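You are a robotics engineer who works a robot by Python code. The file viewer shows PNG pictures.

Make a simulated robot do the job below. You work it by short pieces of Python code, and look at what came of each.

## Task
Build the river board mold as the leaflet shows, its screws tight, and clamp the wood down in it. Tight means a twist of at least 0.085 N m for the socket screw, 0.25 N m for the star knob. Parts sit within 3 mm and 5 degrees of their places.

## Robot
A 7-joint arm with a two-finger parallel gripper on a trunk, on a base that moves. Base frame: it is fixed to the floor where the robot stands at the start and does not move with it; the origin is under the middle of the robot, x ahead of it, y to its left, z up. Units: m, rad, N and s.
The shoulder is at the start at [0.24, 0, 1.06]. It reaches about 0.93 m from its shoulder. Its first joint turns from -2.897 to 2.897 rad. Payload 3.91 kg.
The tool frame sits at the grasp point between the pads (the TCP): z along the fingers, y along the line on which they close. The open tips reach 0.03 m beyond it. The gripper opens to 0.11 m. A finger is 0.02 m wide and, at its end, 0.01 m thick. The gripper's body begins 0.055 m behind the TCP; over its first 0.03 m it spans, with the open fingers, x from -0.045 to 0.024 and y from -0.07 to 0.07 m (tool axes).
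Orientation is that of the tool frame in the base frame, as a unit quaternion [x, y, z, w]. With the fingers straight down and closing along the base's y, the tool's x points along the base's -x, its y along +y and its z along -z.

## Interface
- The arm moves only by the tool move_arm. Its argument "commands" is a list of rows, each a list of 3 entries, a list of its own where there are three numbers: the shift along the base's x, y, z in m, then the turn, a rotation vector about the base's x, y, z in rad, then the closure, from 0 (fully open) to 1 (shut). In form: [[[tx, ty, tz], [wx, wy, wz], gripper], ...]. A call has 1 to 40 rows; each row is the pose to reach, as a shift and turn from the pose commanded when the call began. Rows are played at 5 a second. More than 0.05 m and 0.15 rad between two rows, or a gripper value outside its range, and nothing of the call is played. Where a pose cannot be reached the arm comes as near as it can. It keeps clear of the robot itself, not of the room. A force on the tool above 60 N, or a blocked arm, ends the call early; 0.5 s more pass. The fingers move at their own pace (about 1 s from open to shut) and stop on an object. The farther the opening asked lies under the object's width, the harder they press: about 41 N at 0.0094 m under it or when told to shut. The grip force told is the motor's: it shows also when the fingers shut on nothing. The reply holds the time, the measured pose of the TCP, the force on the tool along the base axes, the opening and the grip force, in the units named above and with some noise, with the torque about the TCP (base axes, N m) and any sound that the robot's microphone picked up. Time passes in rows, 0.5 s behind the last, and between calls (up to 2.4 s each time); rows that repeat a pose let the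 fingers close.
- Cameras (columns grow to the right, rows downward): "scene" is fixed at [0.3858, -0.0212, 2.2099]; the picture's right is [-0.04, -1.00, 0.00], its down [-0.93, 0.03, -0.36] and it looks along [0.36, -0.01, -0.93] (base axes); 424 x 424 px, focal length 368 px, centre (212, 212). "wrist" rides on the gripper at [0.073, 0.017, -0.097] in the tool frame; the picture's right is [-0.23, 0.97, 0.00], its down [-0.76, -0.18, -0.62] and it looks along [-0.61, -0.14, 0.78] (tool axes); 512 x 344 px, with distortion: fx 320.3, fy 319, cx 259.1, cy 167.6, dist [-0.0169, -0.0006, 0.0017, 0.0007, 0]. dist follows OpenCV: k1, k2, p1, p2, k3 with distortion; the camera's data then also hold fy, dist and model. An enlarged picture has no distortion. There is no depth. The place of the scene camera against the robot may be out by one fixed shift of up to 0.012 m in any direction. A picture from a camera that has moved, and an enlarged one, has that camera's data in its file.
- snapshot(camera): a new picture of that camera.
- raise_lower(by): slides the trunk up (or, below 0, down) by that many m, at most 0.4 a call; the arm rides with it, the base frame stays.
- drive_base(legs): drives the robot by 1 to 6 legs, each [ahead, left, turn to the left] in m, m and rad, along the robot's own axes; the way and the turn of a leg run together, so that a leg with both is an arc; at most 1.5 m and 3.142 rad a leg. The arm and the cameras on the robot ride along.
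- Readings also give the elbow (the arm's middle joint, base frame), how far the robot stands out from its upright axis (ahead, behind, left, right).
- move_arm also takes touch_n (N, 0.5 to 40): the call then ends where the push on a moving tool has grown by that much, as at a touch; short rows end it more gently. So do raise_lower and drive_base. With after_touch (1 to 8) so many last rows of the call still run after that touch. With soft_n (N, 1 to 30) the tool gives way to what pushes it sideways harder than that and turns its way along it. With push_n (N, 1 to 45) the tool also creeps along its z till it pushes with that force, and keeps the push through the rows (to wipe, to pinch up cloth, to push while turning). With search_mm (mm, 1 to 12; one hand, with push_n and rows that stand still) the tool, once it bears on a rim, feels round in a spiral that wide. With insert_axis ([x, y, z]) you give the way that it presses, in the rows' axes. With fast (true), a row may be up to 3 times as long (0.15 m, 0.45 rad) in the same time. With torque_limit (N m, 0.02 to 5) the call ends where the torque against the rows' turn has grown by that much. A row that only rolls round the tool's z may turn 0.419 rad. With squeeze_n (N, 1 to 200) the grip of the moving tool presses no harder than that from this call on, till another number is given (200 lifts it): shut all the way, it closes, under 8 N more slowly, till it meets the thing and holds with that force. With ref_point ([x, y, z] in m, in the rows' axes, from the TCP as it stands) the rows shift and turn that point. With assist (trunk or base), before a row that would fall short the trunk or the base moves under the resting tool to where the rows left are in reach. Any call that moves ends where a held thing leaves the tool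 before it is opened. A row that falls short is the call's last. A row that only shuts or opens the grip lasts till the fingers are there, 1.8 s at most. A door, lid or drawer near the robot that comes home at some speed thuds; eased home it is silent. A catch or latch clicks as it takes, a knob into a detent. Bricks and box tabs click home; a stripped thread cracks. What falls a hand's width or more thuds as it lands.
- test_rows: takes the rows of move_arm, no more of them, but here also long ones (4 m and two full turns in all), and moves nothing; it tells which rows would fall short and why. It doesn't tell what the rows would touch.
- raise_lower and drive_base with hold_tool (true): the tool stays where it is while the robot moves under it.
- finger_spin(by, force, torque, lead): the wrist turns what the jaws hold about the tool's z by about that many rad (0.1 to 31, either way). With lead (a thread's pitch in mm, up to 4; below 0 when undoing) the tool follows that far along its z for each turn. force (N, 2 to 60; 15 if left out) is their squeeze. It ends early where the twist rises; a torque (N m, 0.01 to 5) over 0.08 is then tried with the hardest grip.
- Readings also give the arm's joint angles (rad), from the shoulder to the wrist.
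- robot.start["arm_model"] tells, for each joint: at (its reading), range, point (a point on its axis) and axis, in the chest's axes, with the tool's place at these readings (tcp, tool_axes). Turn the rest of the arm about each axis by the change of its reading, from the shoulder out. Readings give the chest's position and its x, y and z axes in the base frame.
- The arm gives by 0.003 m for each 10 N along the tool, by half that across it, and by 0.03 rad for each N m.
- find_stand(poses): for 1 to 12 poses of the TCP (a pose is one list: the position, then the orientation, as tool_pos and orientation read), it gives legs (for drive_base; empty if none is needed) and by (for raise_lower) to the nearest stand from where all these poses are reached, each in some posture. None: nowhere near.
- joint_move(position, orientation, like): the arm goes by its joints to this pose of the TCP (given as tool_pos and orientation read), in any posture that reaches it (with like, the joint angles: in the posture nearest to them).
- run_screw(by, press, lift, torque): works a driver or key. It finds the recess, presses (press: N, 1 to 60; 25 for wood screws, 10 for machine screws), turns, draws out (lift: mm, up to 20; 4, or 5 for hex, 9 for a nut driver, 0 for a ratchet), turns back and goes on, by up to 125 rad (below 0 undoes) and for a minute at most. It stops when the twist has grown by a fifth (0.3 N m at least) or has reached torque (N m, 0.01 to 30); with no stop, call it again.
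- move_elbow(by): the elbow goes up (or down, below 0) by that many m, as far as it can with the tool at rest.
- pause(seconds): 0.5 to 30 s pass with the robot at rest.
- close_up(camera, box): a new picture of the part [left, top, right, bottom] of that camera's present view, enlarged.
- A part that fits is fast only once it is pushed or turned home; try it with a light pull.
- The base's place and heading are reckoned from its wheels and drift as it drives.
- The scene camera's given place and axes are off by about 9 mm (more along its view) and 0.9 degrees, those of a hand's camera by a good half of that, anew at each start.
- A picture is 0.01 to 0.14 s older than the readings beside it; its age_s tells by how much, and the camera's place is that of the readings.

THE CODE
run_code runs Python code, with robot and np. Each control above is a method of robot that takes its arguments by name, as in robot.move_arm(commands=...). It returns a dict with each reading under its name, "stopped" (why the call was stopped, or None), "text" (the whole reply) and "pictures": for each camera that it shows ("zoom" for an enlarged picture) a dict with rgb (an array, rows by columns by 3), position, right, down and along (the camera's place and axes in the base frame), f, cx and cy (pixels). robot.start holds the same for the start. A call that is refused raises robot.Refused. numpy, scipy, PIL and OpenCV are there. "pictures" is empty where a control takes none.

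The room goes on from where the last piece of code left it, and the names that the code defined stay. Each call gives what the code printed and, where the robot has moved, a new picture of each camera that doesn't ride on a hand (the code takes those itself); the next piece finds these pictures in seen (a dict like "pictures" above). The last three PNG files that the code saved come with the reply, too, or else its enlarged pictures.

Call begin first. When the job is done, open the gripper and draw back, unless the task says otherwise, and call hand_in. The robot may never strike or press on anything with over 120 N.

Request:
begin()

```text
The code runs in /workdir/runs/start0.
time_s: 0.0
tool_pos: [0.4094, 0.2522, 1.2232]
orientation: [0.0, 1.0, -0.001, -0.001]
contact_force: [-0.2, 0.1, -0.3]
torque: [-0.02, 0.02, 0.0]
opening: 0.11
gripper_force: 0.0
joint angles: [0.216, 2.084, -0.815, 1.895, -0.77, 1.993, -1.073]
elbow: [0.5399, -0.0404, 1.259]
trunk travel left (down, up): [-0.575, 0.107]
robot x, y, heading: [0.0039, 0.0028, -0.003]
stands out: [0.618, 0.34, 0.34, 0.34]
chest position: [0.1403, -0.0002, 1.06]
chest axes: [[1.0, 0.0, 0.0], [0.0, 1.0, 0.0], [0.0, 0.0, 1.0]]
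at 0 s; pictures: scene
```

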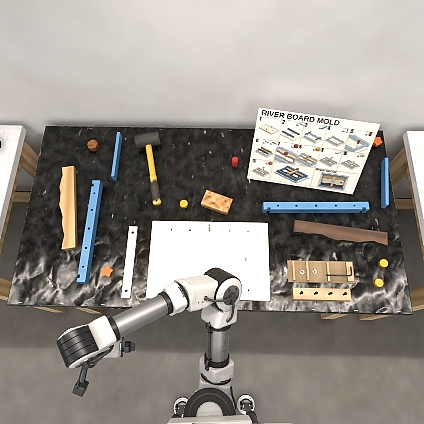

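```python
import numpy as np, cv2
from PIL import Image
print(robot.start.keys())
print(robot.start['text'])
print(robot.start['arm_model'])
def save(p,name):
    Image.fromarray(p['rgb']).save(name)
r=robot.close_up(camera='scene',box=[240,100,390,200]); print(r['text']); save(r['pictures']['zoom'],'a.png')
r=robot.close_up(camera='scene',box=[30,115,230,315]); save(r['pictures']['zoom'],'b.png')
r=robot.close_up(camera='scene',box=[220,115,420,315]); save(r['pictures']['zoom'],'c.png')
print({k:v for k,v in r['pictures']['zoom'].items() if k!='rgb'}, r['pictures']['zoom']['rgb'].shape)
```

```text
dict_keys(['stopped', 'text', 'time_s', 'tool_pos', 'orientation', 'contact_force', 'torque', 'opening', 'gripper_force', 'joint angles', 'elbow', 'trunk travel left (down, up)', 'robot x, y, heading', 'stands out', 'chest position', 'chest axes', 'pictures', 'arm_model'])
time_s: 0.0
tool_pos: [0.4094, 0.2522, 1.2232]
orientation: [0.0, 1.0, -0.001, -0.001]
contact_force: [-0.2, 0.1, -0.3]
torque: [-0.02, 0.02, 0.0]
opening: 0.11
gripper_force: 0.0
joint angles: [0.216, 2.084, -0.815, 1.895, -0.77, 1.993, -1.073]
elbow: [0.5399, -0.0404, 1.259]
trunk travel left (down, up): [-0.575, 0.107]
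robot x, y, heading: [0.0039, 0.0028, -0.003]
stands out: [0.618, 0.34, 0.34, 0.34]
chest position: [0.1403, -0.0002, 1.06]
chest axes: [[1.0, 0.0, 0.0], [0.0, 1.0, 0.0], [0.0, 0.0, 1.0]]
{'at': [0.21572, 2.08305, -0.81524, 1.8949, -0.76917, 1.99369, -1.07408], 'range': [[-2.86234, 2.86234], [-1.15192, 2.16421], [-2.56563, 2.56563], [0.03491, 2.56563], [-2.86234, 2.86234], [-2.00713, 2.00713], [-3.00197, 3.00197]], 'point': [[0.1, 0.0, 0.1], [0.1, 0.0, 0.0], [0.192, -0.0202, 0.0529], [0.4004, -0.0395, 0.1976], [0.3769, 0.0554, 0.2679], [0.2705, 0.2516, 0.3684], [0.2705, 0.2516, 0.2984]], 'axis': [[0.0, 0.0, -1.0], [-0.2141, -0.9768, 0.0], [0.8514, -0.1866, 0.4902], [-0.4953, -0.5935, 0.6344], [-0.4347, 0.8016, 0.4105], [-0.879, -0.4768, 0.0002], [-0.0002, 0.0, -1.0]], 'slides': [False, False, False, False, False, False, False], 'tcp': [0.2704, 0.2516, 0.1634], 'tool_axes': [[-1.0, -0.0003, 0.0002], [-0.0003, 1.0, 0.0], [-0.0002, 0.0, -1.0]]}
2.83 times; it has an f, cx and cy of its own
{'position': array([ 0.3858, -0.0212,  2.2099]), 'right': array([-0.035 , -0.9994,  0.    ]), 'down': array([-0.9319,  0.0326, -0.3611]), 'along': array([ 0.3609, -0.0126, -0.9325]), 'f': 780.3, 'cx': -17.0, 'cy': 205.6, 'age_s': 0.051} (424, 424, 3)
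at 0 s; pictures: a.png, b.png, c.png
```

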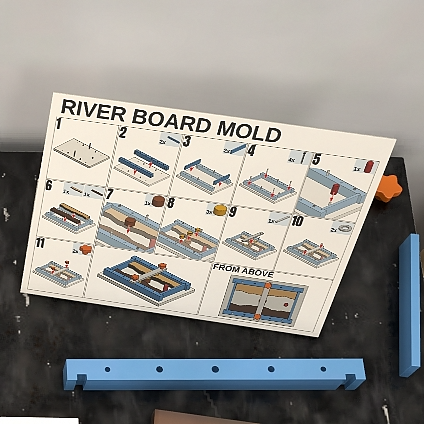

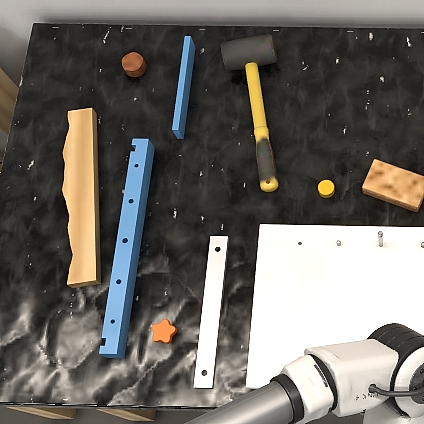

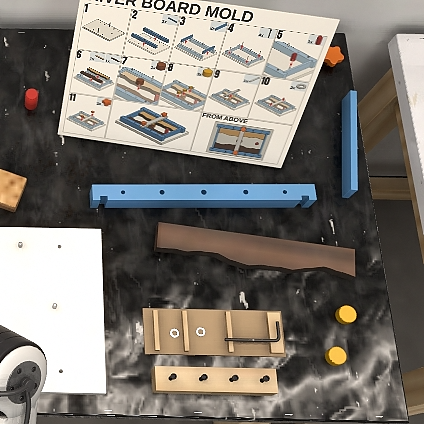

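```python
def zoom(cam,box,name,scale=2):
    r=robot.close_up(camera=cam,box=[int(b) for b in box]); p=r['pictures']['zoom']
    im=Image.fromarray(p['rgb'])
    if scale!=1: im=im.resize((im.width*scale,im.height*scale),Image.LANCZOS)
    im.save(name); return p
zoom('scene',[248,105,318,175],'a.png')
zoom('scene',[310,112,380,182],'b.png')
zoom('scene',[278,135,348,205],'c.png')
```

```text
at 0 s; pictures: a.png, b.png, c.png
```

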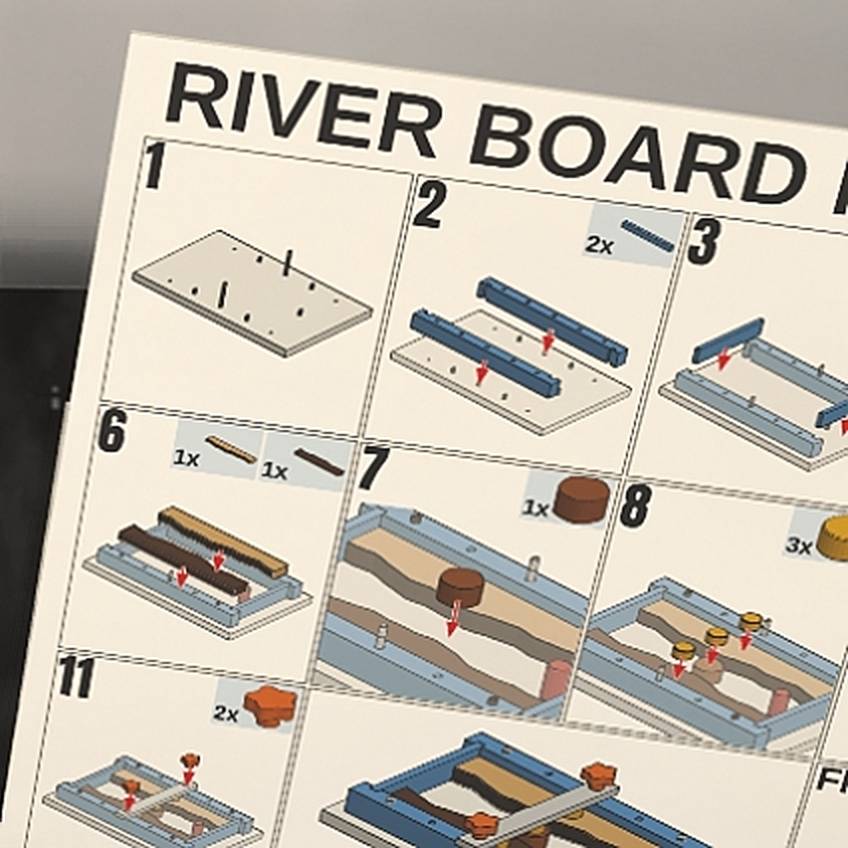

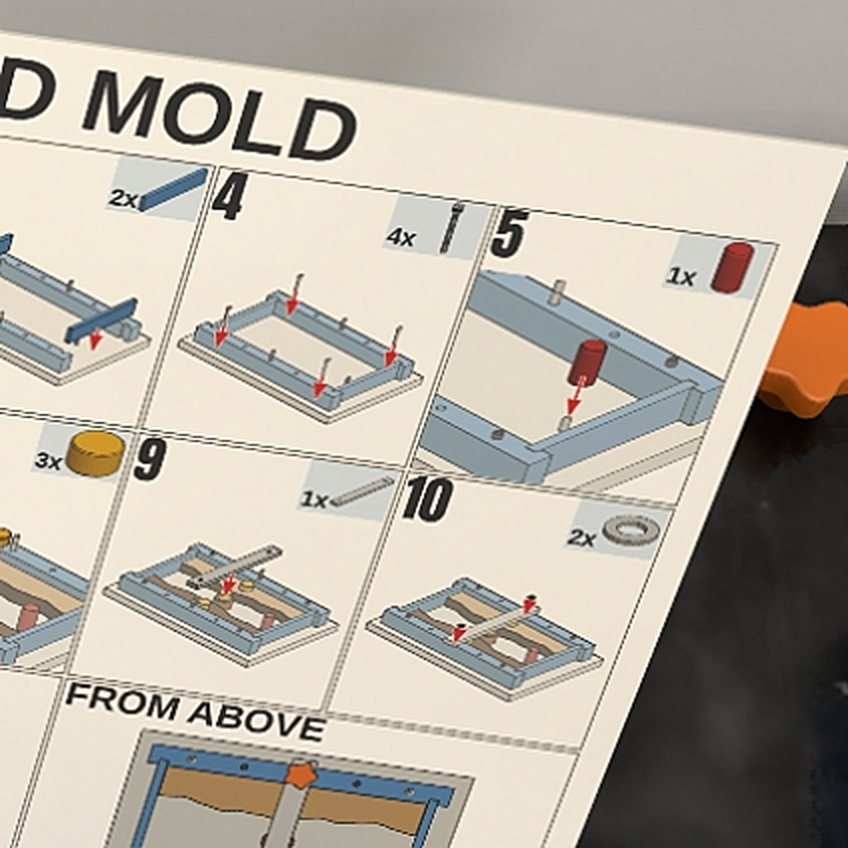

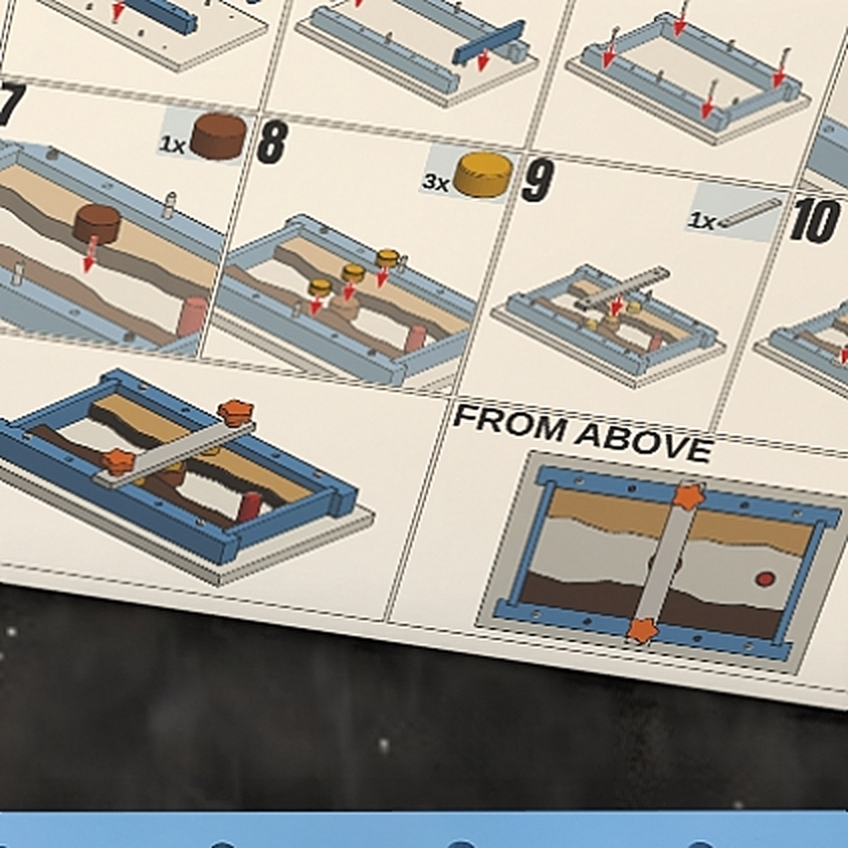

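```python
from scipy.spatial.transform import Rotation as Rot
r=robot.snapshot(camera='wrist'); print(r['text']); p=r['pictures']['wrist']; save(p,'a.png')
print({k:v for k,v in p.items() if k!='rgb'})
print(r.keys())
zoom('scene',[280,250,360,310],'b.png')
zoom('scene',[140,200,280,310],'c.png')
```

```text
taken
{'position': array([0.3377, 0.2681, 1.321 ]), 'right': array([0.2259, 0.9741, 0.    ]), 'down': array([ 0.762 , -0.1768,  0.6231]), 'along': array([ 0.6069, -0.1408, -0.7822]), 'f': 320.3, 'cx': 259.1, 'cy': 167.6, 'fy': 319.0, 'dist': array([-0.0169, -0.0006,  0.0017,  0.0007,  0.    ]), 'model': 'radial', 'age_s': 0.022}
dict_keys(['stopped', 'text', 'taken', 'pictures'])
at 0 s; pictures: a.png, b.png, c.png
```

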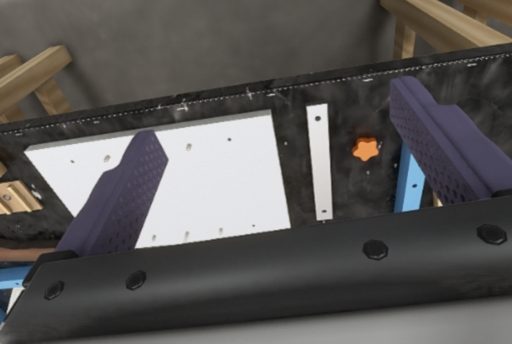

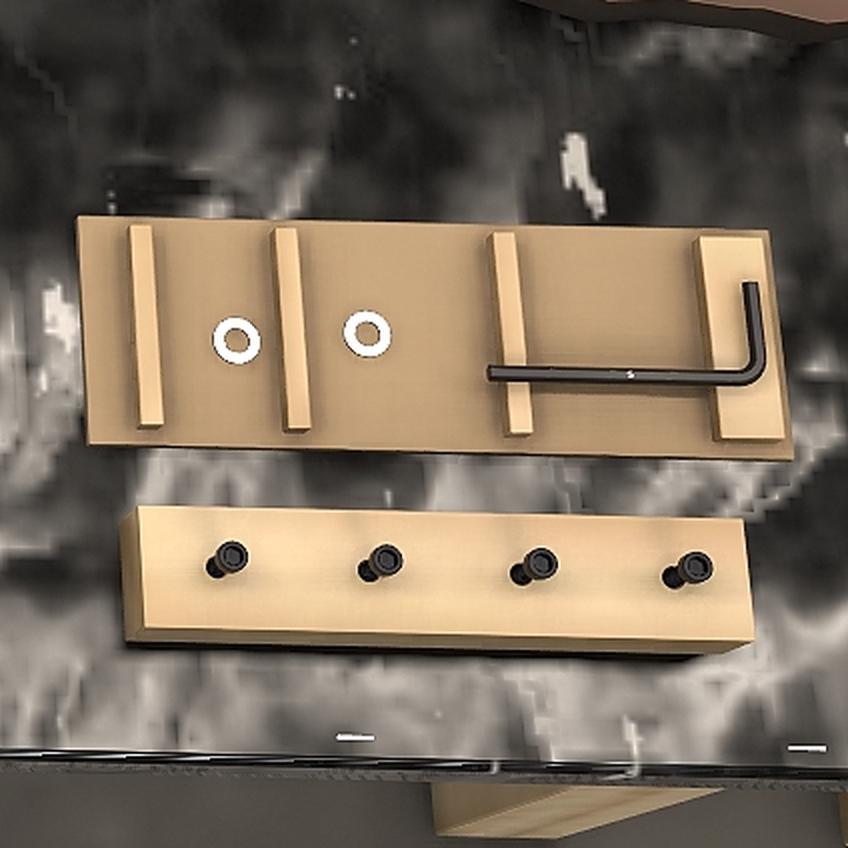

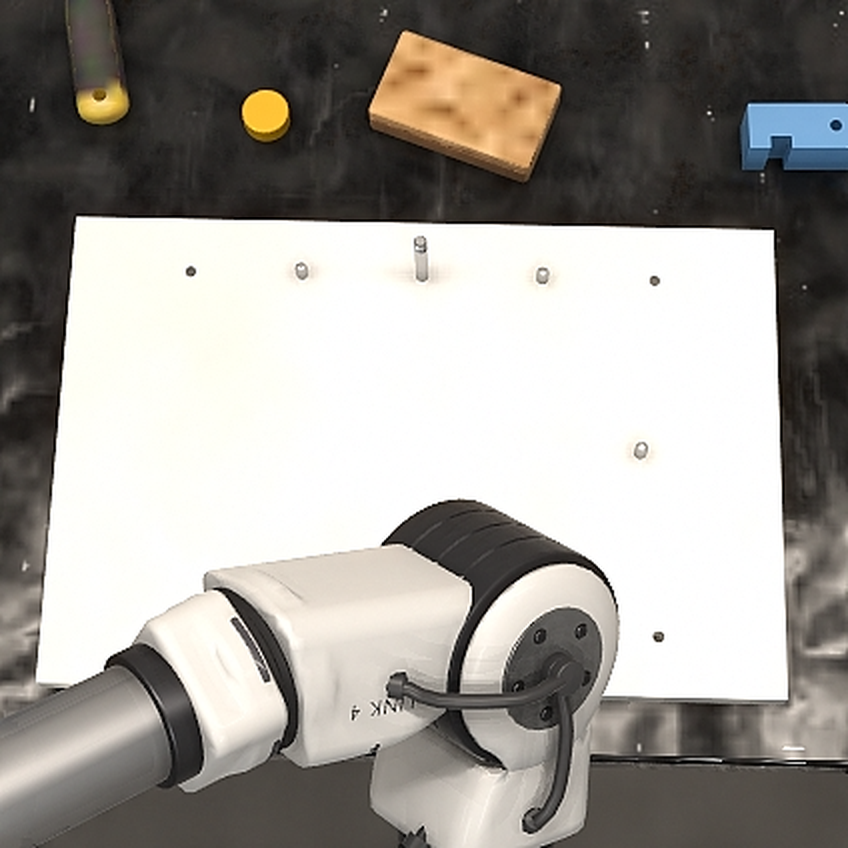

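```python
def ray(p,u,v):
    f=p['f']; fy=p.get('fy',f)
    x=(u-p['cx'])/f; y=(v-p['cy'])/fy
    if p.get('dist') is not None and np.any(p['dist']):
        K=np.array([[f,0,p['cx']],[0,fy,p['cy']],[0,0,1.]])
        x,y=cv2.undistortPoints(np.array([[[u,v]]],float),K,np.array(p['dist'],float))[0,0]
    d=np.array(p['along'])+x*np.array(p['right'])+y*np.array(p['down'])
    return np.array(p['position'],float), d/np.linalg.norm(d)
def onz(p,u,v,z):
    o,d=ray(p,u,v); return o+d*(z-o[2])/d[2]
def proj(p,X):
    X=np.array(X,float)-np.array(p['position']); c=np.array([X@p['right'],X@p['down'],X@p['along']])
    x,y=c[0]/c[2],c[1]/c[2]
    if p.get('dist') is not None:
        k1,k2,p1,p2,k3=p['dist']; r2=x*x+y*y; s=1+k1*r2+k2*r2*r2+k3*r2**3
        x,y=x*s+2*p1*x*y+p2*(r2+2*x*x), y*s+p1*(r2+2*y*y)+2*p2*x*y
    return np.array([p['cx']+p['f']*x,p['cy']+p.get('fy',p['f'])*y])
def tri(obs):
    A=np.zeros((3,3));b=np.zeros(3);R=[]
    for p,u,v in obs:
        o,d=ray(p,u,v); M=np.eye(3)-np.outer(d,d); A+=M;b+=M@o;R.append((o,M))
    X=np.linalg.solve(A,b); return X,[round(float(np.linalg.norm(M@(X-o))),4) for o,M in R]
np.set_printoptions(precision=4,suppress=True,linewidth=150)
S0=robot.start['pictures']['scene']; W0=p
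print(tri([(W0,366,149),(S0,107,271)]))
print(tri([(W0,318,118),(S0,126.5,291)]))
print(tri([(W0,324,211),(S0,132.8,232.7)]))
print(tri([(W0,253.5,225.5),(S0,171.5,229.6)]))
print(tri([(W0,72.5,161),(S0,248.7,290)]))
```

```text
(array([0.6872, 0.3655, 0.8684]), [0.0102, 0.0102])
(array([0.6172, 0.294 , 0.8492]), [0.0103, 0.0103])
(array([0.8386, 0.2799, 0.8542]), [0.0105, 0.0105])
(array([0.8475, 0.1283, 0.8549]), [0.0094, 0.0094])
(array([ 0.6081, -0.1613,  0.8416]), [0.006, 0.006])
at 0 s; pictures: none, as the robot has not moved
```

```python
items={'cookie':(92.5,145),'endL':(116.5,155),'wood_light':(69,207),'wallL':(89.5,230),'knobL':(107,271),'bar':(129.5,262),'yel1':(184,203),'red':(235,161),'wallR':(316,206),'endR':(386,182),'knobR':(378,141),'wood_dark':(340,232),'yel2':(383,263),'yel3':(378.5,282.5),'wash1':(302.3,272),'wash2':(314.6,271.5),'key':(340,275),'screw1':(302,293),'screw4':(345.5,293.5),'baseFL':(152.6,220.6),'baseFR':(268,223),'baseNR':(270,300.5),'baseNL':(146,298),'tabNL':(7,304),'tabNR':(412,312),'tabFL':(46,126),'tabFR':(382,130)}
for k,(u,v) in items.items(): print(k,onz(S0,u,v,0.855))
print(robot.find_stand(poses=[[1.2,0.45,0.87,0,1,0,0],[0.62,0,0.87,0,1,0,0],[1.2,-0.68,0.87,0,1,0,0]]))
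```

```text
cookie [1.2328 0.457  0.855 ]
endL [1.1807 0.3523 0.855 ]
wood_light [0.9513 0.5268 0.855 ]
wallL [0.8521 0.4374 0.855 ]
knobL [0.6888 0.3587 0.855 ]
bar [0.7201 0.2767 0.855 ]
yel1 [0.9525 0.0707 0.855 ]
red [ 1.1348 -0.1434  0.855 ]
wallR [ 0.9213 -0.4533  0.855 ]
endR [ 1.0164 -0.7529  0.855 ]
knobR [ 1.21   -0.7586  0.855 ]
wood_dark [ 0.81   -0.5311  0.855 ]
yel2 [ 0.683  -0.6726  0.855 ]
yel3 [ 0.6111 -0.6413  0.855 ]
wash1 [ 0.6597 -0.3662  0.855 ]
wash2 [ 0.66   -0.4121  0.855 ]
key [ 0.6437 -0.5043  0.855 ]
screw1 [ 0.583  -0.3556  0.855 ]
screw4 [ 0.5757 -0.5135  0.855 ]
baseFL [0.8823 0.194  0.855 ]
baseFR [ 0.8565 -0.2563  0.855 ]
baseNR [ 0.5604 -0.2368  0.855 ]
baseNL [0.5849 0.2109 0.855 ]
tabNL [0.5812 0.7102 0.855 ]
tabNR [ 0.5024 -0.74    0.855 ]
tabFL [1.3354 0.6665 0.855 ]
tabFR [ 1.2641 -0.7867  0.855 ]
{'stopped': None, 'text': 'legs: None\nby: None', 'legs': None, 'by': None, 'pictures': {}}
at 0 s; pictures: scene
```

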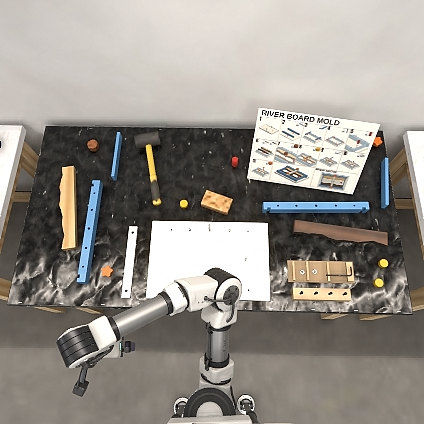

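```python
import time, pickle
class St: pass
st=St(); st.r=robot.start; st.g=0.0; st.log=[]
def upd(r):
    if 'tool_pos' in r: st.r=r
    return r
def P(): return np.array(st.r['tool_pos'],float)
def Rm(): return Rot.from_quat(st.r['orientation'])
RD=Rot.from_quat([0,1,0,0])
def ori(yaw=0,pitch=0,roll=0):
    # yaw about base z (deg); pitch>0 tips the fingers toward the camera side's opposite (forward for yaw 0)
    return Rot.from_euler('z',yaw,degrees=True)*Rot.from_euler('y',-pitch,degrees=True)*Rot.from_euler('x',roll,degrees=True)*RD
def ypr(R=None):
    R=Rm() if R is None else R
    e=(R*RD.inv()).as_euler('ZYX',degrees=True); return np.array([e[0],-e[1],e[2]])
def brief(r,tag=''):
    print(tag,'t',r.get('time_s'),'pos',np.array(r['tool_pos']),'ypr',np.round(ypr(Rot.from_quat(r['orientation'])),2),'F',r['contact_force'],'T',r['torque'],'open',r['opening'],'gf',r['gripper_force'],'STOP:'+str(r['stopped']) if r['stopped'] else '', extra(r))
def extra(r):
    known=('time_s','tool_pos','orientation','contact_force','torque:','opening','gripper_force','joint angles','elbow','trunk travel','robot x','stands out','chest')
    return ' | '.join(l for l in r['text'].split('\n') if not l.startswith(known))
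def mkrows(dp,dr,g,step=0.04,astep=0.12,hold=0):
    n=int(max(1,np.ceil(np.linalg.norm(dp)/step),np.ceil(np.linalg.norm(dr)/astep)))
    rows=[[(dp*(i/n)).tolist(),(dr*(i/n)).tolist(),g] for i in range(1,n+1)]
    return rows+[rows[-1]]*hold
def goto(pos=None,R=None,g=None,step=0.04,astep=0.12,hold=0,quiet=False,**kw):
    if g is not None: st.g=float(g)
    pos=P() if pos is None else np.array(pos,float)
    R=Rm() if R is None else R
    while True:
        dp=pos-P(); dr=(R*Rm().inv()).as_rotvec()
        rows=mkrows(dp,dr,st.g,step,astep,hold)
        last=len(rows)<=40
        r=upd(robot.move_arm(commands=rows[:40],**kw))
        if last or r['stopped']: break
    if not quiet or r['stopped']: brief(r)
    return r
def rel(dp,dr=(0,0,0),g=None,step=0.04,astep=0.12,hold=0,quiet=False,**kw):
    if g is not None: st.g=float(g)
    r=upd(robot.move_arm(commands=mkrows(np.array(dp,float),np.array(dr,float),st.g,step,astep,hold),**kw))
    if not quiet or r['stopped']: brief(r)
    return r
def test(pos,R):
    dp=np.array(pos)-P(); dr=(R*Rm().inv()).as_rotvec()
    rows=mkrows(dp,dr,st.g,0.1,0.3)
    return robot.test_rows(commands=rows)['text']
def G(w): return float(np.clip(1-w/0.11,0,1))
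print(ypr())
print(ori(0,20).apply([0,0,1]))
print(test([0.66,0.0,1.05],ori(0)))
r=goto([0.66,0.0,1.10],ori(0)); print(r['text']); print(r['pictures'].keys())
save(robot.snapshot(camera='wrist')['pictures']['wrist'],'a.png')
```

```text
[-0.0001 -0.1146 -0.1146]
[ 0.342   0.     -0.9397]
every row is in reach
 t 2.6 pos [ 0.6604 -0.0023  1.0997] ypr [-0.   -0.11 -0.11] F [0.3, 0.7, 0.9] T [0.03, -0.04, 0.03] open 0.11 gf 0.0  joints allow a turn about the tool's z of: [5.236, -0.873]
time_s: 2.6
tool_pos: [0.6604, -0.0023, 1.0997]
orientation: [0.0, 1.0, -0.001, -0.001]
contact_force: [0.3, 0.7, 0.9]
torque: [0.03, -0.04, 0.03]
opening: 0.11
gripper_force: 0.0
joint angles: [1.009, 1.887, -1.145, 1.864, -1.126, 1.862, -2.152]
elbow: [0.4473, -0.2703, 1.1861]
joints allow a turn about the tool's z of: [5.236, -0.873]
trunk travel left (down, up): [-0.575, 0.107]
robot x, y, heading: [0.0039, 0.0028, -0.003]
stands out: [0.711, 0.34, 0.34, 0.34]
chest position: [0.1401, -0.0001, 1.0605]
chest axes: [[1.0, 0.0, 0.0002], [0.0, 1.0, -0.0001], [-0.0002, 0.0001, 1.0]]
dict_keys([])
at 3 s; pictures: scene, a.png
```

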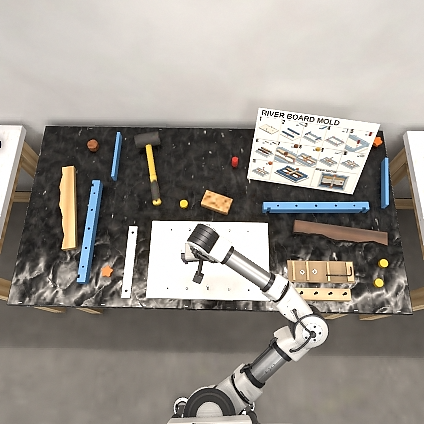

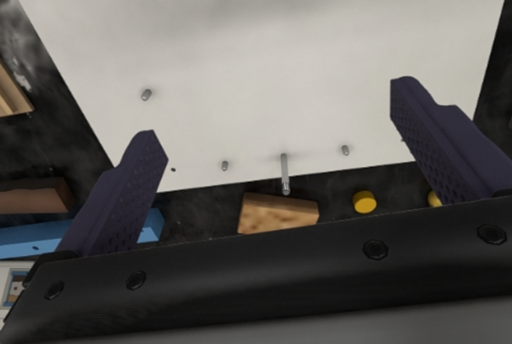

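```python
def snap(name=None,scale=2):
    p=robot.snapshot(camera='wrist')['pictures']['wrist']
    if name:
        im=Image.fromarray(p['rgb']); im.resize((im.width*scale,im.height*scale),Image.LANCZOS).save(name)
    return p
t0=time.time()
p=snap()
z=zoom('wrist',[130,140,216,198],'a.png',1); print(z['rgb'].shape,{k:v for k,v in z.items() if k!='rgb'})
z=zoom('wrist',[255,145,315,205],'b.png',1); print(z['rgb'].shape,{k:v for k,v in z.items() if k!='rgb'})
print({k:v for k,v in p.items() if k!='rgb'})
print(time.time()-t0)
```

```text
(346, 512, 3) {'position': array([0.5886, 0.0161, 1.1976]), 'right': array([ 0.226 ,  0.9742, -0.001 ]), 'down': array([ 0.7622, -0.1762,  0.6229]), 'along': array([ 0.6066, -0.1415, -0.7823]), 'f': 1894.1, 'cx': 766.6, 'cy': 165.0, 'age_s': 0.04}
(346, 512, 3) {'position': array([0.5886, 0.0161, 1.1976]), 'right': array([ 0.226 ,  0.9742, -0.001 ]), 'down': array([ 0.7622, -0.1762,  0.6229]), 'along': array([ 0.6066, -0.1415, -0.7823]), 'f': 1836.5, 'cx': 107.3, 'cy': 130.4, 'age_s': 0.04}
{'position': array([0.5886, 0.0161, 1.1976]), 'right': array([ 0.226 ,  0.9742, -0.001 ]), 'down': array([ 0.7622, -0.1762,  0.6229]), 'along': array([ 0.6066, -0.1415, -0.7823]), 'f': 320.3, 'cx': 259.1, 'cy': 167.6, 'fy': 319.0, 'dist': array([-0.0169, -0.0006,  0.0017,  0.0007,  0.    ]), 'model': 'radial', 'age_s': 0.04}
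2.3346176147460938
at 3 s; pictures: a.png, b.png
```

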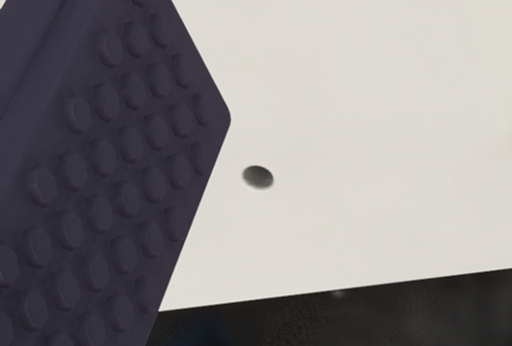

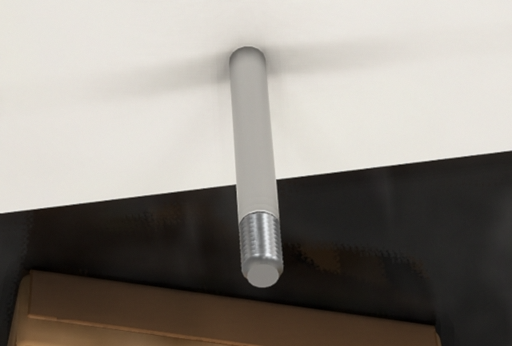

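```python
def camR(p): return np.array([p['right'],p['down'],p['along']],float).T
MR0=Rot.from_matrix(np.array([[-0.2259,0.9741,0],[-0.762,-0.1768,-0.6231],[-0.6069,-0.1408,0.7822]]).T)
Mt0=np.array([0.073,0.017,-0.097])
print(Rm().inv().apply(camR(p).T), Rm().inv().apply(p['position']-P()))
def zoomat(X,half=43,name=None,scale=1,pp=None,cam='wrist'):
    pp=pp or snap()
    u,v=proj(pp,X); W,H=(512,344) if cam=='wrist' else (424,424)
    hw=half; hh=half*H/W
    l=int(np.clip(u-hw,0,W-2*hw)); t=int(np.clip(v-hh,0,H-2*hh))
    z=robot.close_up(camera=cam,box=[l,t,int(l+2*hw),int(t+2*hh)])['pictures']['zoom']
    if name:
        im=Image.fromarray(z['rgb'])
        if scale!=1: im=im.resize((im.width*scale,im.height*scale),Image.LANCZOS)
        im.save(name)
    return z
def darkblob(z,X,rad_m=0.003,maxd=0.02):
    g=cv2.GaussianBlur(cv2.cvtColor(z['rgb'],cv2.COLOR_RGB2GRAY),(0,0),1.0).astype(float)
    u,v=proj(z,X); d=np.linalg.norm(X-z['position']); rp=z['f']*rad_m/d
    k=int(rp*4)|1
    bg=cv2.morphologyEx(g,cv2.MORPH_CLOSE,cv2.getStructuringElement(cv2.MORPH_ELLIPSE,(k,k)))
    m=((g<bg*0.80)&(bg>140)).astype(np.uint8)
    cs,_=cv2.findContours(m,cv2.RETR_EXTERNAL,cv2.CHAIN_APPROX_NONE); best=None
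    for c in cs:
        if len(c)<12: continue
        e=cv2.fitEllipse(c); a=cv2.contourArea(c); ea=np.pi*e[1][0]*e[1][1]/4
        if not(0.5*rp<max(e[1])/2<1.5*rp) or a<0.9*ea or min(e[1])<0.35*max(e[1]): continue
        dd=np.hypot(e[0][0]-u,e[0][1]-v)*d/z['f']
        if dd<maxd and (best is None or dd<best[0]): best=(dd,e)
    return None if best is None else best[1]
HB={'NR':np.array([0.602,-0.158,0.848]),'FR':np.array([0.835,-0.172,0.848]),'FL':np.array([0.848,0.125,0.848]),'NL':np.array([0.615,0.138,0.848])}
def free_px(u,v):
    if not(15<u<497 and 12<v<225): return False
    poly1=np.array([[150,122],[176,160],[135,260],[35,262],[95,175]],np.int32); poly2=np.array([[382,72],[420,68],[512,150],[512,344],[430,215],[383,125]],np.int32)
    if cv2.pointPolygonTest(poly1,(float(u),float(v)),False)>=0 or cv2.pointPolygonTest(poly2,(float(u),float(v)),False)>=0: return False
    return v<255-(u/512)*70
cal=[]
def calview():
    pp=snap(); out=[]
    for k,X in HB.items():
        if (X-pp['position'])@pp['along']<0.05: continue
        u,v=proj(pp,X)
        if not free_px(u,v): continue
        z=zoomat(X,43,pp=pp); e=darkblob(z,X)
        if e is None: out.append(k+'?'); continue
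        cal.append(dict(k=k,p={a:b for a,b in z.items() if a!='rgb'},uv=e[0],e=e,view=len(st.log)))
        out.append((k,onz(z,*e[0],0.848)[:2]))
    st.log.append(st.r); print(out)
def lookpose(X,R,dist,px=(259,90)):
    d=np.array([(px[0]-259.1)/320.3,(px[1]-167.6)/319,1]); d/=np.linalg.norm(d)
    c=np.array(X)-dist*(R*MR0).apply(d)
    return c-R.apply(Mt0)
calview()
for k,yaw,pit,dist,px in [('FR',0,0,0.27,(259,120)),('FR',30,-15,0.25,(150,60)),('FR',-40,0,0.27,(330,60)),('FL',-40,-20,0.25,(300,170)),('FL',0,0,0.27,(200,60))]:
    R=ori(yaw,pit); pos=lookpose(HB[k],R,dist,px); print(k,pos)
    if pos[2]<0.975: continue
    goto(pos,R,hold=2); calview()
```

```text
[[-0.226   0.9742 -0.0014]
 [-0.761  -0.1774 -0.6241]
 [-0.6082 -0.1399  0.7814]] [ 0.072   0.0182 -0.0978]
['FL?']
FR [ 0.7763 -0.1584  0.9847]
 t 4.4 pos [ 0.7772 -0.1569  0.9843] ypr [-0.    0.23  0.23] F [-0.3, -0.4, -0.5] T [-0.05, 0.0, 0.05] open 0.11 gf 0.1  mean force: [0.97, -0.45, -0.52] | joints allow a turn about the tool's z of: [5.76, -0.349]
[('FR', array([ 0.8307, -0.1587]))]
FR [ 0.8349 -0.0842  0.9674]
FR [ 0.7816 -0.1934  0.9995]
 t 6.1 pos [ 0.7811 -0.1937  1.0006] ypr [-39.99  -0.     0.  ] F [0.3, 0.9, 0.2] T [-0.01, 0.01, -0.01] open 0.11 gf 0.0  mean force: [-0.01, -0.1, 0.41] | joints allow a turn about the tool's z of: [5.236, -0.873]
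['FR?']
FL [0.803  0.1463 0.9675]
FL [0.8433 0.1738 1.0011]
 t 8.7 pos [0.8444 0.175  1.0022] ypr [ 0.11 -0.   -0.23] F [0.3, -0.5, 0.3] T [0.02, 0.0, 0.02] open 0.11 gf 0.0  mean force: [0.16, 0.13, -0.05] | joints allow a turn about the tool's z of: [5.411, -0.698]
[('FL', array([0.842 , 0.1266]))]
at 9 s; pictures: scene, 024_zoom.png, 027_zoom.png, 030_zoom.png
```

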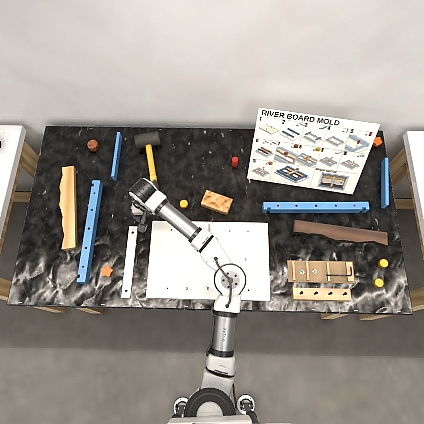

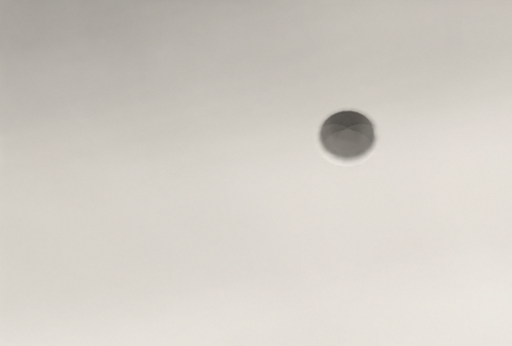

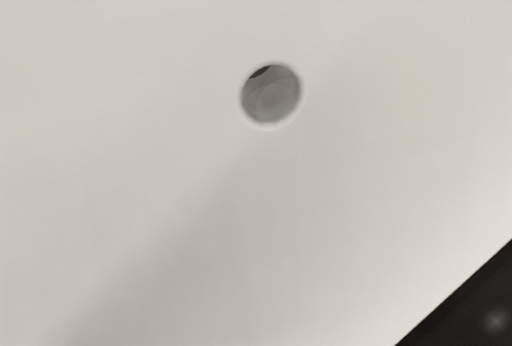

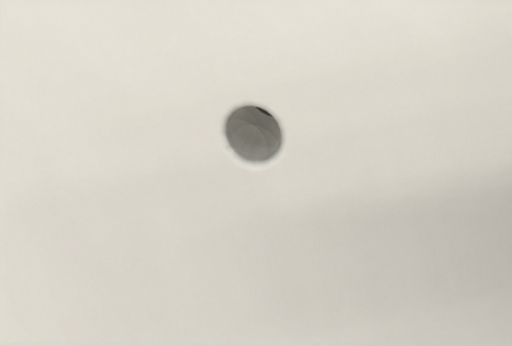

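```python
for i in range(5):
    r=upd(robot.pause(seconds=0.5)); p=snap()
    print(r['tool_pos'],r['orientation'],r['joint angles'],p['position'],p['right'],p['along'], Rm().inv().apply(p['position']-P()))
print(r['text'])
```

```text
[0.8444, 0.1752, 1.0022] [-0.001, 1.0, -0.002, 0.001] [0.3, 1.799, -1.501, 1.134, -1.396, 1.73, -2.286] [0.7707 0.1916 1.0994] [ 0.2269  0.9739 -0.0031] [ 0.6088 -0.1443 -0.7801] [ 0.0735  0.0162 -0.0974]
[0.8444, 0.1752, 1.0022] [-0.001, 1.0, -0.002, 0.001] [0.302, 1.799, -1.501, 1.136, -1.396, 1.73, -2.286] [0.7707 0.1915 1.0994] [ 0.2269  0.9739 -0.0031] [ 0.6087 -0.1444 -0.7802] [ 0.0735  0.0161 -0.0974]
[0.8444, 0.1752, 1.0022] [-0.001, 1.0, -0.002, 0.001] [0.3, 1.799, -1.501, 1.136, -1.396, 1.73, -2.286] [0.7707 0.1915 1.0994] [ 0.2269  0.9739 -0.0031] [ 0.6087 -0.1444 -0.7802] [ 0.0735  0.0161 -0.0974]
[0.8444, 0.1752, 1.0022] [-0.001, 1.0, -0.002, 0.001] [0.302, 1.799, -1.501, 1.136, -1.396, 1.73, -2.286] [0.7707 0.1915 1.0994] [ 0.227   0.9739 -0.0031] [ 0.6087 -0.1444 -0.7802] [ 0.0735  0.0161 -0.0974]
[0.8444, 0.1752, 1.0022] [-0.001, 1.0, -0.002, 0.001] [0.302, 1.799, -1.501, 1.136, -1.396, 1.73, -2.286] [0.7707 0.1915 1.0994] [ 0.227   0.9739 -0.0031] [ 0.6087 -0.1444 -0.7802] [ 0.0735  0.0161 -0.0974]
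time_s: 11.2
tool_pos: [0.8444, 0.1752, 1.0022]
orientation: [-0.001, 1.0, -0.002, 0.001]
contact_force: [0.7, -0.7, 0.0]
mean force: [0.15, 0.15, -0.01]
torque: [0.02, 0.01, -0.02]
opening: 0.11
gripper_force: 0.1
joint angles: [0.302, 1.799, -1.501, 1.136, -1.396, 1.73, -2.286]
elbow: [0.5831, -0.07, 1.144]
trunk travel left (down, up): [-0.575, 0.107]
robot x, y, heading: [0.0039, 0.0028, -0.003]
stands out: [0.895, 0.34, 0.34, 0.34]
chest position: [0.1403, -0.0002, 1.0596]
chest axes: [[1.0, 0.0, 0.0], [0.0, 1.0, 0.0], [0.0, 0.0, 1.0]]
at 11 s; pictures: scene
```

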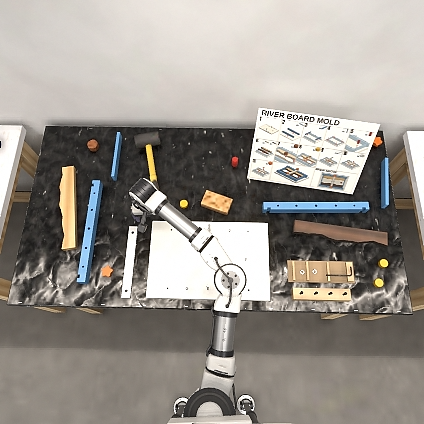

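```python
HB['FR']=np.array([0.8307,-0.1587,0.848]);HB['FL']=np.array([0.842,0.1266,0.848]);HB['NR']=np.array([0.603,-0.149,0.848]);HB['NL']=np.array([0.614,0.136,0.848])
darkblob.__defaults__=(0.0036,0.025)
def runviews(L):
    for k,yaw,pit,rol,dist,px in L:
        R=ori(yaw,pit,rol); pos=lookpose(HB[k],R,dist,px)
        while pos[2]<0.98:
            dist+=0.01; pos=lookpose(HB[k],R,dist,px)
        t=test(pos,R)
        if 'every row' not in t: print(k,yaw,pos,t); continue
        r=goto(pos,R,hold=3,quiet=True); print(k,yaw,pit,P(),'elbow',r['elbow'],end=' '); calview()
runviews([('FL',-40,-20,0,0.25,(300,170)),('FL',-90,0,0,0.27,(259,140)),('NL',-90,0,0,0.27,(330,60)),('NL',-45,-15,0,0.3,(120,60)),('NR',-45,0,0,0.27,(259,160)),('NR',-90,10,0,0.27,(259,60)),('FR',-90,0,0,0.33,(200,160)),('FR',-135,0,0,0.27,(259,100)),('NR',-180,0,0,0.27,(259,160)),('NL',-180,0,0,0.27,(259,100)),('NL',-135,-10,0,0.35,(330,130))])
```

```text
FL -40 -20 [0.7919 0.1516 0.9855] elbow [0.5729, -0.1221, 1.1133] [('FL', array([0.8424, 0.1248]))]
FL -90 0 [0.8583 0.2035 0.9844] elbow [0.5884, -0.0392, 1.1541] [('FL', array([0.8306, 0.1029])), 'NL?']
NL -90 0 [0.5653 0.1655 0.9966] elbow [0.522, -0.1898, 1.1833] [('NL', array([0.6204, 0.126 ]))]
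NL -45 -15 [0.7289 0.1824 1.0043] elbow [0.5686, -0.1444, 1.1069] [('FL', array([0.8498, 0.1214])), ('NL', array([0.6081, 0.1369]))]
NR -45 0 [ 0.5512 -0.0658  0.986 ] elbow [0.329, -0.3431, 1.1224] [('NR', array([ 0.6117, -0.1651]))]
NR -90 10 [ 0.6063 -0.1028  0.9983] elbow [0.3505, -0.3221, 1.1832] [('NR', array([ 0.5949, -0.1713]))]
FR -90 0 [ 0.9191 -0.0571  1.0094] elbow [0.5699, -0.1199, 1.1456] ['FR?']
FR -135 0 [ 0.8669 -0.1338  0.9927] elbow [0.5195, -0.2118, 1.1476] ['FR?']
NR -180 0 [ 0.7007 -0.1717  0.9827] elbow [0.3677, -0.3203, 1.1778] ['NR?']
NL -180 0 [0.6585 0.1221 0.9917] elbow [0.5096, -0.2059, 1.188] [('NL', array([0.5913, 0.141 ]))]
NL -135 -10 [0.6384 0.2348 1.0583] elbow [0.546, -0.1418, 1.1907] [('NL', array([0.607 , 0.1236]))]
at 35 s; pictures: scene, 080_zoom.png, 084_zoom.png, 088_zoom.png
```

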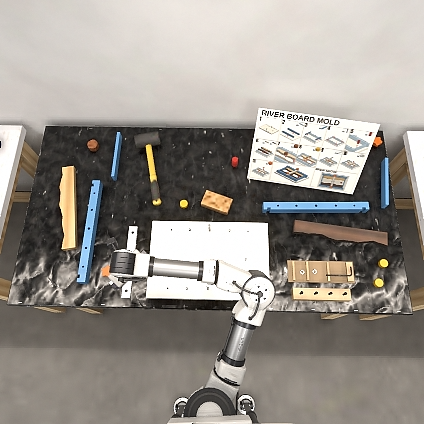

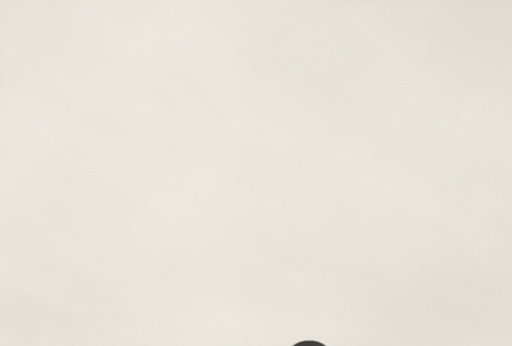

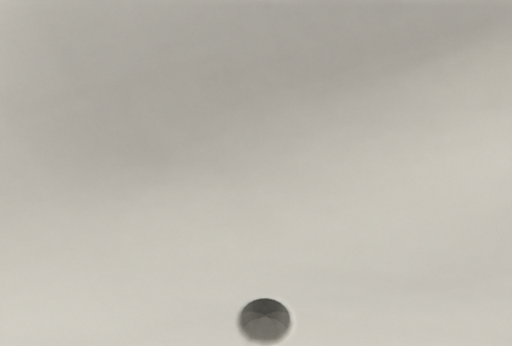

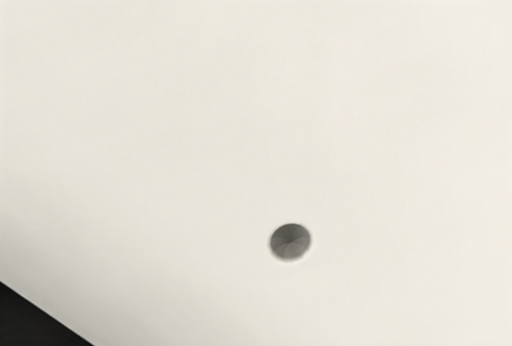

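```python
from scipy.optimize import least_squares
def corr(p,x):
    q=dict(p); C=camR(p); C2=C@Rot.from_rotvec(x[3:6]).as_matrix()
    q['position']=np.array(p['position'])+C@x[:3]; q['right'],q['down'],q['along']=C2.T; return q
def fromtool(p,r):
    q=dict(p); R=Rot.from_quat(r['orientation']); q['position']=np.array(r['tool_pos'])+R.apply(Mt0); q['right'],q['down'],q['along']=(R*MR0).as_matrix().T; return q
keys=list(HB)
def fitcal(mode,cal,verbose=True):
    def res(x,prior=True):
        out=[]
        for c in cal:
            p=c['p'] if mode=='pic' else fromtool(c['p'],st.log[c['view']])
            q=corr(p,x); i=keys.index(c['k']); X=np.array([x[7+2*i],x[8+2*i],x[6]])
            out+=list((proj(q,X)-c['uv'])*((X-q['position'])@q['along'])/q['f']*1000)
        if prior: out+=list(x[:3]/0.004*0.3)+list(x[3:6]/0.008*0.3)
        return np.array(out)
    x0=np.r_[np.zeros(6),0.848,np.concatenate([HB[k][:2] for k in keys])]
    s=least_squares(res,x0,x_scale=0.001)
    if verbose:
        print(mode,s.x[:7],s.x[7:].reshape(-1,2)); rr=res(s.x,False); print('rms',rr.std()); print(np.round(rr.reshape(-1,2),2).tolist())
        print('sd',np.sqrt(np.diag(np.linalg.inv(s.jac.T@s.jac)))[:7]*max(rr.std(),0.1)*1000)
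    return s.x
x=fitcal('pic',cal); x2=fitcal('tool',cal)
for c in cal:
    r=st.log[c['view']]; R=Rot.from_quat(r['orientation'])
    print(c['k'],R.inv().apply(c['p']['position']-r['tool_pos']),(R*MR0*Rot.from_matrix(camR(c['p'])).inv()).as_rotvec(),np.array(r['tool_pos'])+R.apply(Mt0)-c['p']['position'])
```

```text
pic [-0.0029  0.0008 -0.0064 -0.002  -0.0162  0.0004  0.8807] [[ 0.5925 -0.1475]
 [ 0.8117 -0.1626]
 [ 0.8298  0.128 ]
 [ 0.6109  0.143 ]]
rms 0.31999251586389105
[[-0.0, -0.0], [0.11, 0.02], [-0.36, -0.27], [0.15, -0.73], [0.5, -0.43], [-0.25, 0.62], [-0.27, 0.34], [0.14, -0.06], [-0.06, 0.16], [0.3, 0.43], [-0.28, -0.07]]
sd [0.9954 1.4217 0.7922 4.2982 3.581  2.0166 0.9788]
tool [-0.0038  0.0018 -0.0069 -0.0002 -0.0106 -0.0025  0.8808] [[ 0.5921 -0.1471]
 [ 0.8111 -0.1609]
 [ 0.8301  0.1289]
 [ 0.611   0.1422]]
rms 0.5606304785901063
[[-0.0, -0.0], [-0.31, -0.4], [0.25, -0.53], [0.23, -0.79], [0.44, -0.14], [-0.29, 1.01], [-0.41, 0.74], [-0.07, -1.3], [0.78, 0.76], [-0.49, 0.67], [-0.14, -0.02]]
sd [1.7496 2.4969 1.3891 7.5864 6.3067 3.5364 1.7148]
FR [ 0.0723  0.0154 -0.0976] [-0.0005  0.0003 -0.0008] [-0.0007  0.0016 -0.0006]
FL [ 0.0736  0.0161 -0.0974] [0.0004 0.0015 0.0028] [ 0.0006  0.0009 -0.0004]
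FL [ 0.0726  0.0173 -0.0978] [-0.0004 -0.0002  0.0023] [-0.0007  0.0002 -0.0006]
FL [ 0.072   0.0179 -0.0982] [-0.0006 -0.0014  0.0021] [-0.0009  0.001  -0.0012]
NL [ 0.0744  0.0175 -0.0983] [ 0.0022 -0.002   0.0003] [-0.0005 -0.0014 -0.0013]
FL [ 0.0722  0.0176 -0.0978] [ 0.0005 -0.0004  0.0037] [-0.0011  0.0003 -0.0006]
NL [ 0.0722  0.0176 -0.0978] [ 0.0005 -0.0004  0.0037] [-0.0011  0.0003 -0.0006]
NR [ 0.0748  0.0183 -0.0978] [0.002  0.0024 0.0035] [ 0.0003 -0.0022 -0.0008]
NR [ 0.071   0.0182 -0.0978] [-0.0022  0.0012  0.0013] [-0.0012  0.0018 -0.0011]
NL [ 0.0731  0.0158 -0.098 ] [-0.0008 -0.0009 -0.0009] [-0.0001 -0.0012 -0.001 ]
NL [ 0.0749  0.0174 -0.0983] [ 0.0014 -0.0014  0.0009] [-0.0014 -0.0009 -0.0016]
at 35 s; pictures: none, as the robot has not moved
```

```python
st.cx=x[:6].copy()
for i,k in enumerate(keys): HB[k]=np.array([x[7+2*i],x[8+2*i],x[6]])
def snapc(name=None,scale=2): return corr(snap(name,scale),st.cx)
def calview():
    pp=snapc(); out=[]
    for k,X in HB.items():
        if (X-pp['position'])@pp['along']<0.05: continue
        u,v=proj(pp,X)
        if not free_px(u,v): continue
        z=zoomat(X,43,pp=pp); zc=corr(z,st.cx); e=darkblob(zc,X,0.003)
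        if e is None: out.append(k+'?'); continue
        cal.append(dict(k=k,p={a:b for a,b in z.items() if a!='rgb'},uv=e[0],e=e,view=len(st.log)))
        out.append((k,np.round((onz(zc,*e[0],X[2])-X)[:2]*1000,1)))
    st.log.append(st.r); print(out)
def runviews(L,zmin=1.01):
    for k,yaw,pit,rol,dist,px in L:
        R=ori(yaw,pit,rol); pos=lookpose(HB[k],R,dist,px)
        while pos[2]<zmin:
            dist+=0.01; pos=lookpose(HB[k],R,dist,px)
        t=test(pos,R)
        if 'every row' not in t: print(k,yaw,pos,t); continue
        r=goto(pos,R,hold=3,quiet=True); print(k,yaw,pit,P(),end=' '); calview()
runviews([('NL',-135,-10,0,0.25,(150,60)),('NL',-180,0,0,0.25,(330,180)),('NR',-180,0,0,0.25,(259,160)),('NR',-180,-25,0,0.25,(440,40)),('FR',-180,-10,0,0.25,(259,40)),('FR',-135,0,0,0.27,(259,100)),('FR',-90,0,0,0.33,(200,160)),('FR',-90,15,0,0.33,(60,60)),('NR',-90,-20,0,0.4,(100,100)),('FL',-90,0,0,0.4,(330,60)),('NL',-45,0,0,0.25,(259,200)),('NL',0,-25,0,0.4,(330,40)),('NR',0,-25,0,0.4,(120,40)),('NR',0,0,0,0.25,(259,100)),('FR',0,10,0,0.25,(200,200)),('FR',0,-20,15,0.25,(400,30))])
x=fitcal('pic',cal); x2=fitcal('tool',cal)
```

```text
NL -135 -10 [0.6456 0.0633 1.0157] [('NL', array([ 0.3, -0.3]))]
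NL -180 0 [0.7422 0.1793 1.0094] [('NL', array([ 1.4, -0.4]))]
NR -180 0 [ 0.6915 -0.1671  1.0164] [('NR', array([ 1.2, -0.8]))]
NR -180 -25 [ 0.5577 -0.0206  1.018 ] ['NR?', ('NL', array([ 1.2, -2.2]))]
FR -180 -10 [ 0.782  -0.163   1.0205] [('FR', array([-0.5,  1.3]))]
FR -135 0 [ 0.8525 -0.1393  1.026 ] [('FR', array([0.7, 2.3]))]
FR -90 0 [ 0.897  -0.0569  1.0426] ['NR?', ('FR', array([0. , 2.5]))]
FR -90 [ 0.9797 -0.1345  1.0495] would fall short: row 1, 2 (row 1: the arm is stretched; short by 0.005 m and 0.0 rad; no clear posture reaches the last pose from here; it does with the base 0.1 m ahead and 0.0 to the left; it does with the tool turned by [0.0, -0.506, 0.14] rad about the base axes; with assist the robot looks for a place from which the rows are in reach)
NR -90 -20 [ 0.7815 -0.1832  1.1073] [('NR', array([ 0.9, -0.3])), ('FR', array([0.7, 0.1]))]
FL -90 0 [0.7624 0.2038 1.1522] [('FL', array([ 0.3, -0.1])), ('NL', array([0.5, 0.1]))]
NL -45 0 [0.534  0.2688 1.0134] [('NL', array([-1.4,  0. ]))]
NL 0 [0.6785 0.0731 1.1561] would fall short: row 3 (row 3: joint 2, 6 at its end (1 is at the shoulder); short by 0.004 m and 0.017 rad; the last pose is in reach with the trunk moved by 0.05 m; with assist the robot looks for a place from which the rows are in reach)
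NR 0 -25 [0.7032 0.0056 1.1119] [('NR', array([-1.6, -0.3]))]
NR 0 0 [ 0.5525 -0.1383  1.0149] [('NR', array([ 0., -1.]))]
FR 0 10 [ 0.627  -0.055   1.0145] [('FR', array([-0.6,  2.7]))]
FR 0 [ 0.8366 -0.3132  1.0176] would fall short: row 4 (row 4: joint 6, 7 at its end (1 is at the shoulder); short by 0.081 m and 0.14 rad; no clear posture reaches the last pose from here; it does with the base 0.2 m ahead and 0.0 to the left; with assist the robot looks for a place from which the rows are in reach)
pic [-0.0023  0.0008 -0.0072 -0.0038 -0.0174 -0.0028  0.8807] [[ 0.5926 -0.1483]
 [ 0.8119 -0.1614]
 [ 0.8302  0.1278]
 [ 0.6109  0.1424]]
rms 0.525919516160454
[[0.93, -0.38], [0.11, 0.17], [-0.62, -0.27], [0.31, -1.15], [0.23, 0.06], [-0.69, 0.51], [-0.2, 0.37], [-0.56, -0.04], [0.04, 0.56], [0.67, -0.04], [-0.16, -0.07], [0.27, -0.05], [-0.17, 0.62], [0.05, 0.37], [-0.62, 0.77], [-0.1, -0.88], [0.58, 0.66], [0.48, 0.25], [-0.11, -0.32], [-0.68, -1.31], [0.2, -0.13], [0.28, -0.25], [0.44, 0.24], [0.59, 0.98], [-0.01, -0.33], [-1.29, -0.32]]
sd [0.5306 0.7559 0.7846 1.9213 1.7225 1.3827 0.7051]
tool [-0.0025  0.0012 -0.0067 -0.0021 -0.0162 -0.0031  0.8798] [[ 0.5922 -0.1475]
 [ 0.8113 -0.1611]
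 [ 0.83    0.1285]
 [ 0.6106  0.1421]]
rms 0.5750118250082905
[[-0.13, -0.2], [-0.6, -0.65], [-0.05, -0.52], [0.38, -1.02], [0.04, -0.37], [-0.44, 0.84], [-0.09, 0.71], [-0.01, -1.58], [1.0, 0.53], [-0.22, 0.48], [0.17, -0.17], [0.63, 0.7], [-0.99, 0.23], [0.78, 0.62], [0.34, 0.31], [-0.35, -0.93], [-0.93, 0.08], [-0.34, -0.09], [-0.18, 0.19], [0.03, 0.15], [0.52, -0.29], [0.32, -0.12], [0.34, -0.13], [-0.49, -0.38], [1.03, 1.08], [-0.76, 0.5]]
sd [0.5808 0.8246 0.8559 2.1046 1.89   1.5151 0.7692]
at 62 s; pictures: scene, 139_zoom.png, 143_zoom.png, 147_zoom.png
```

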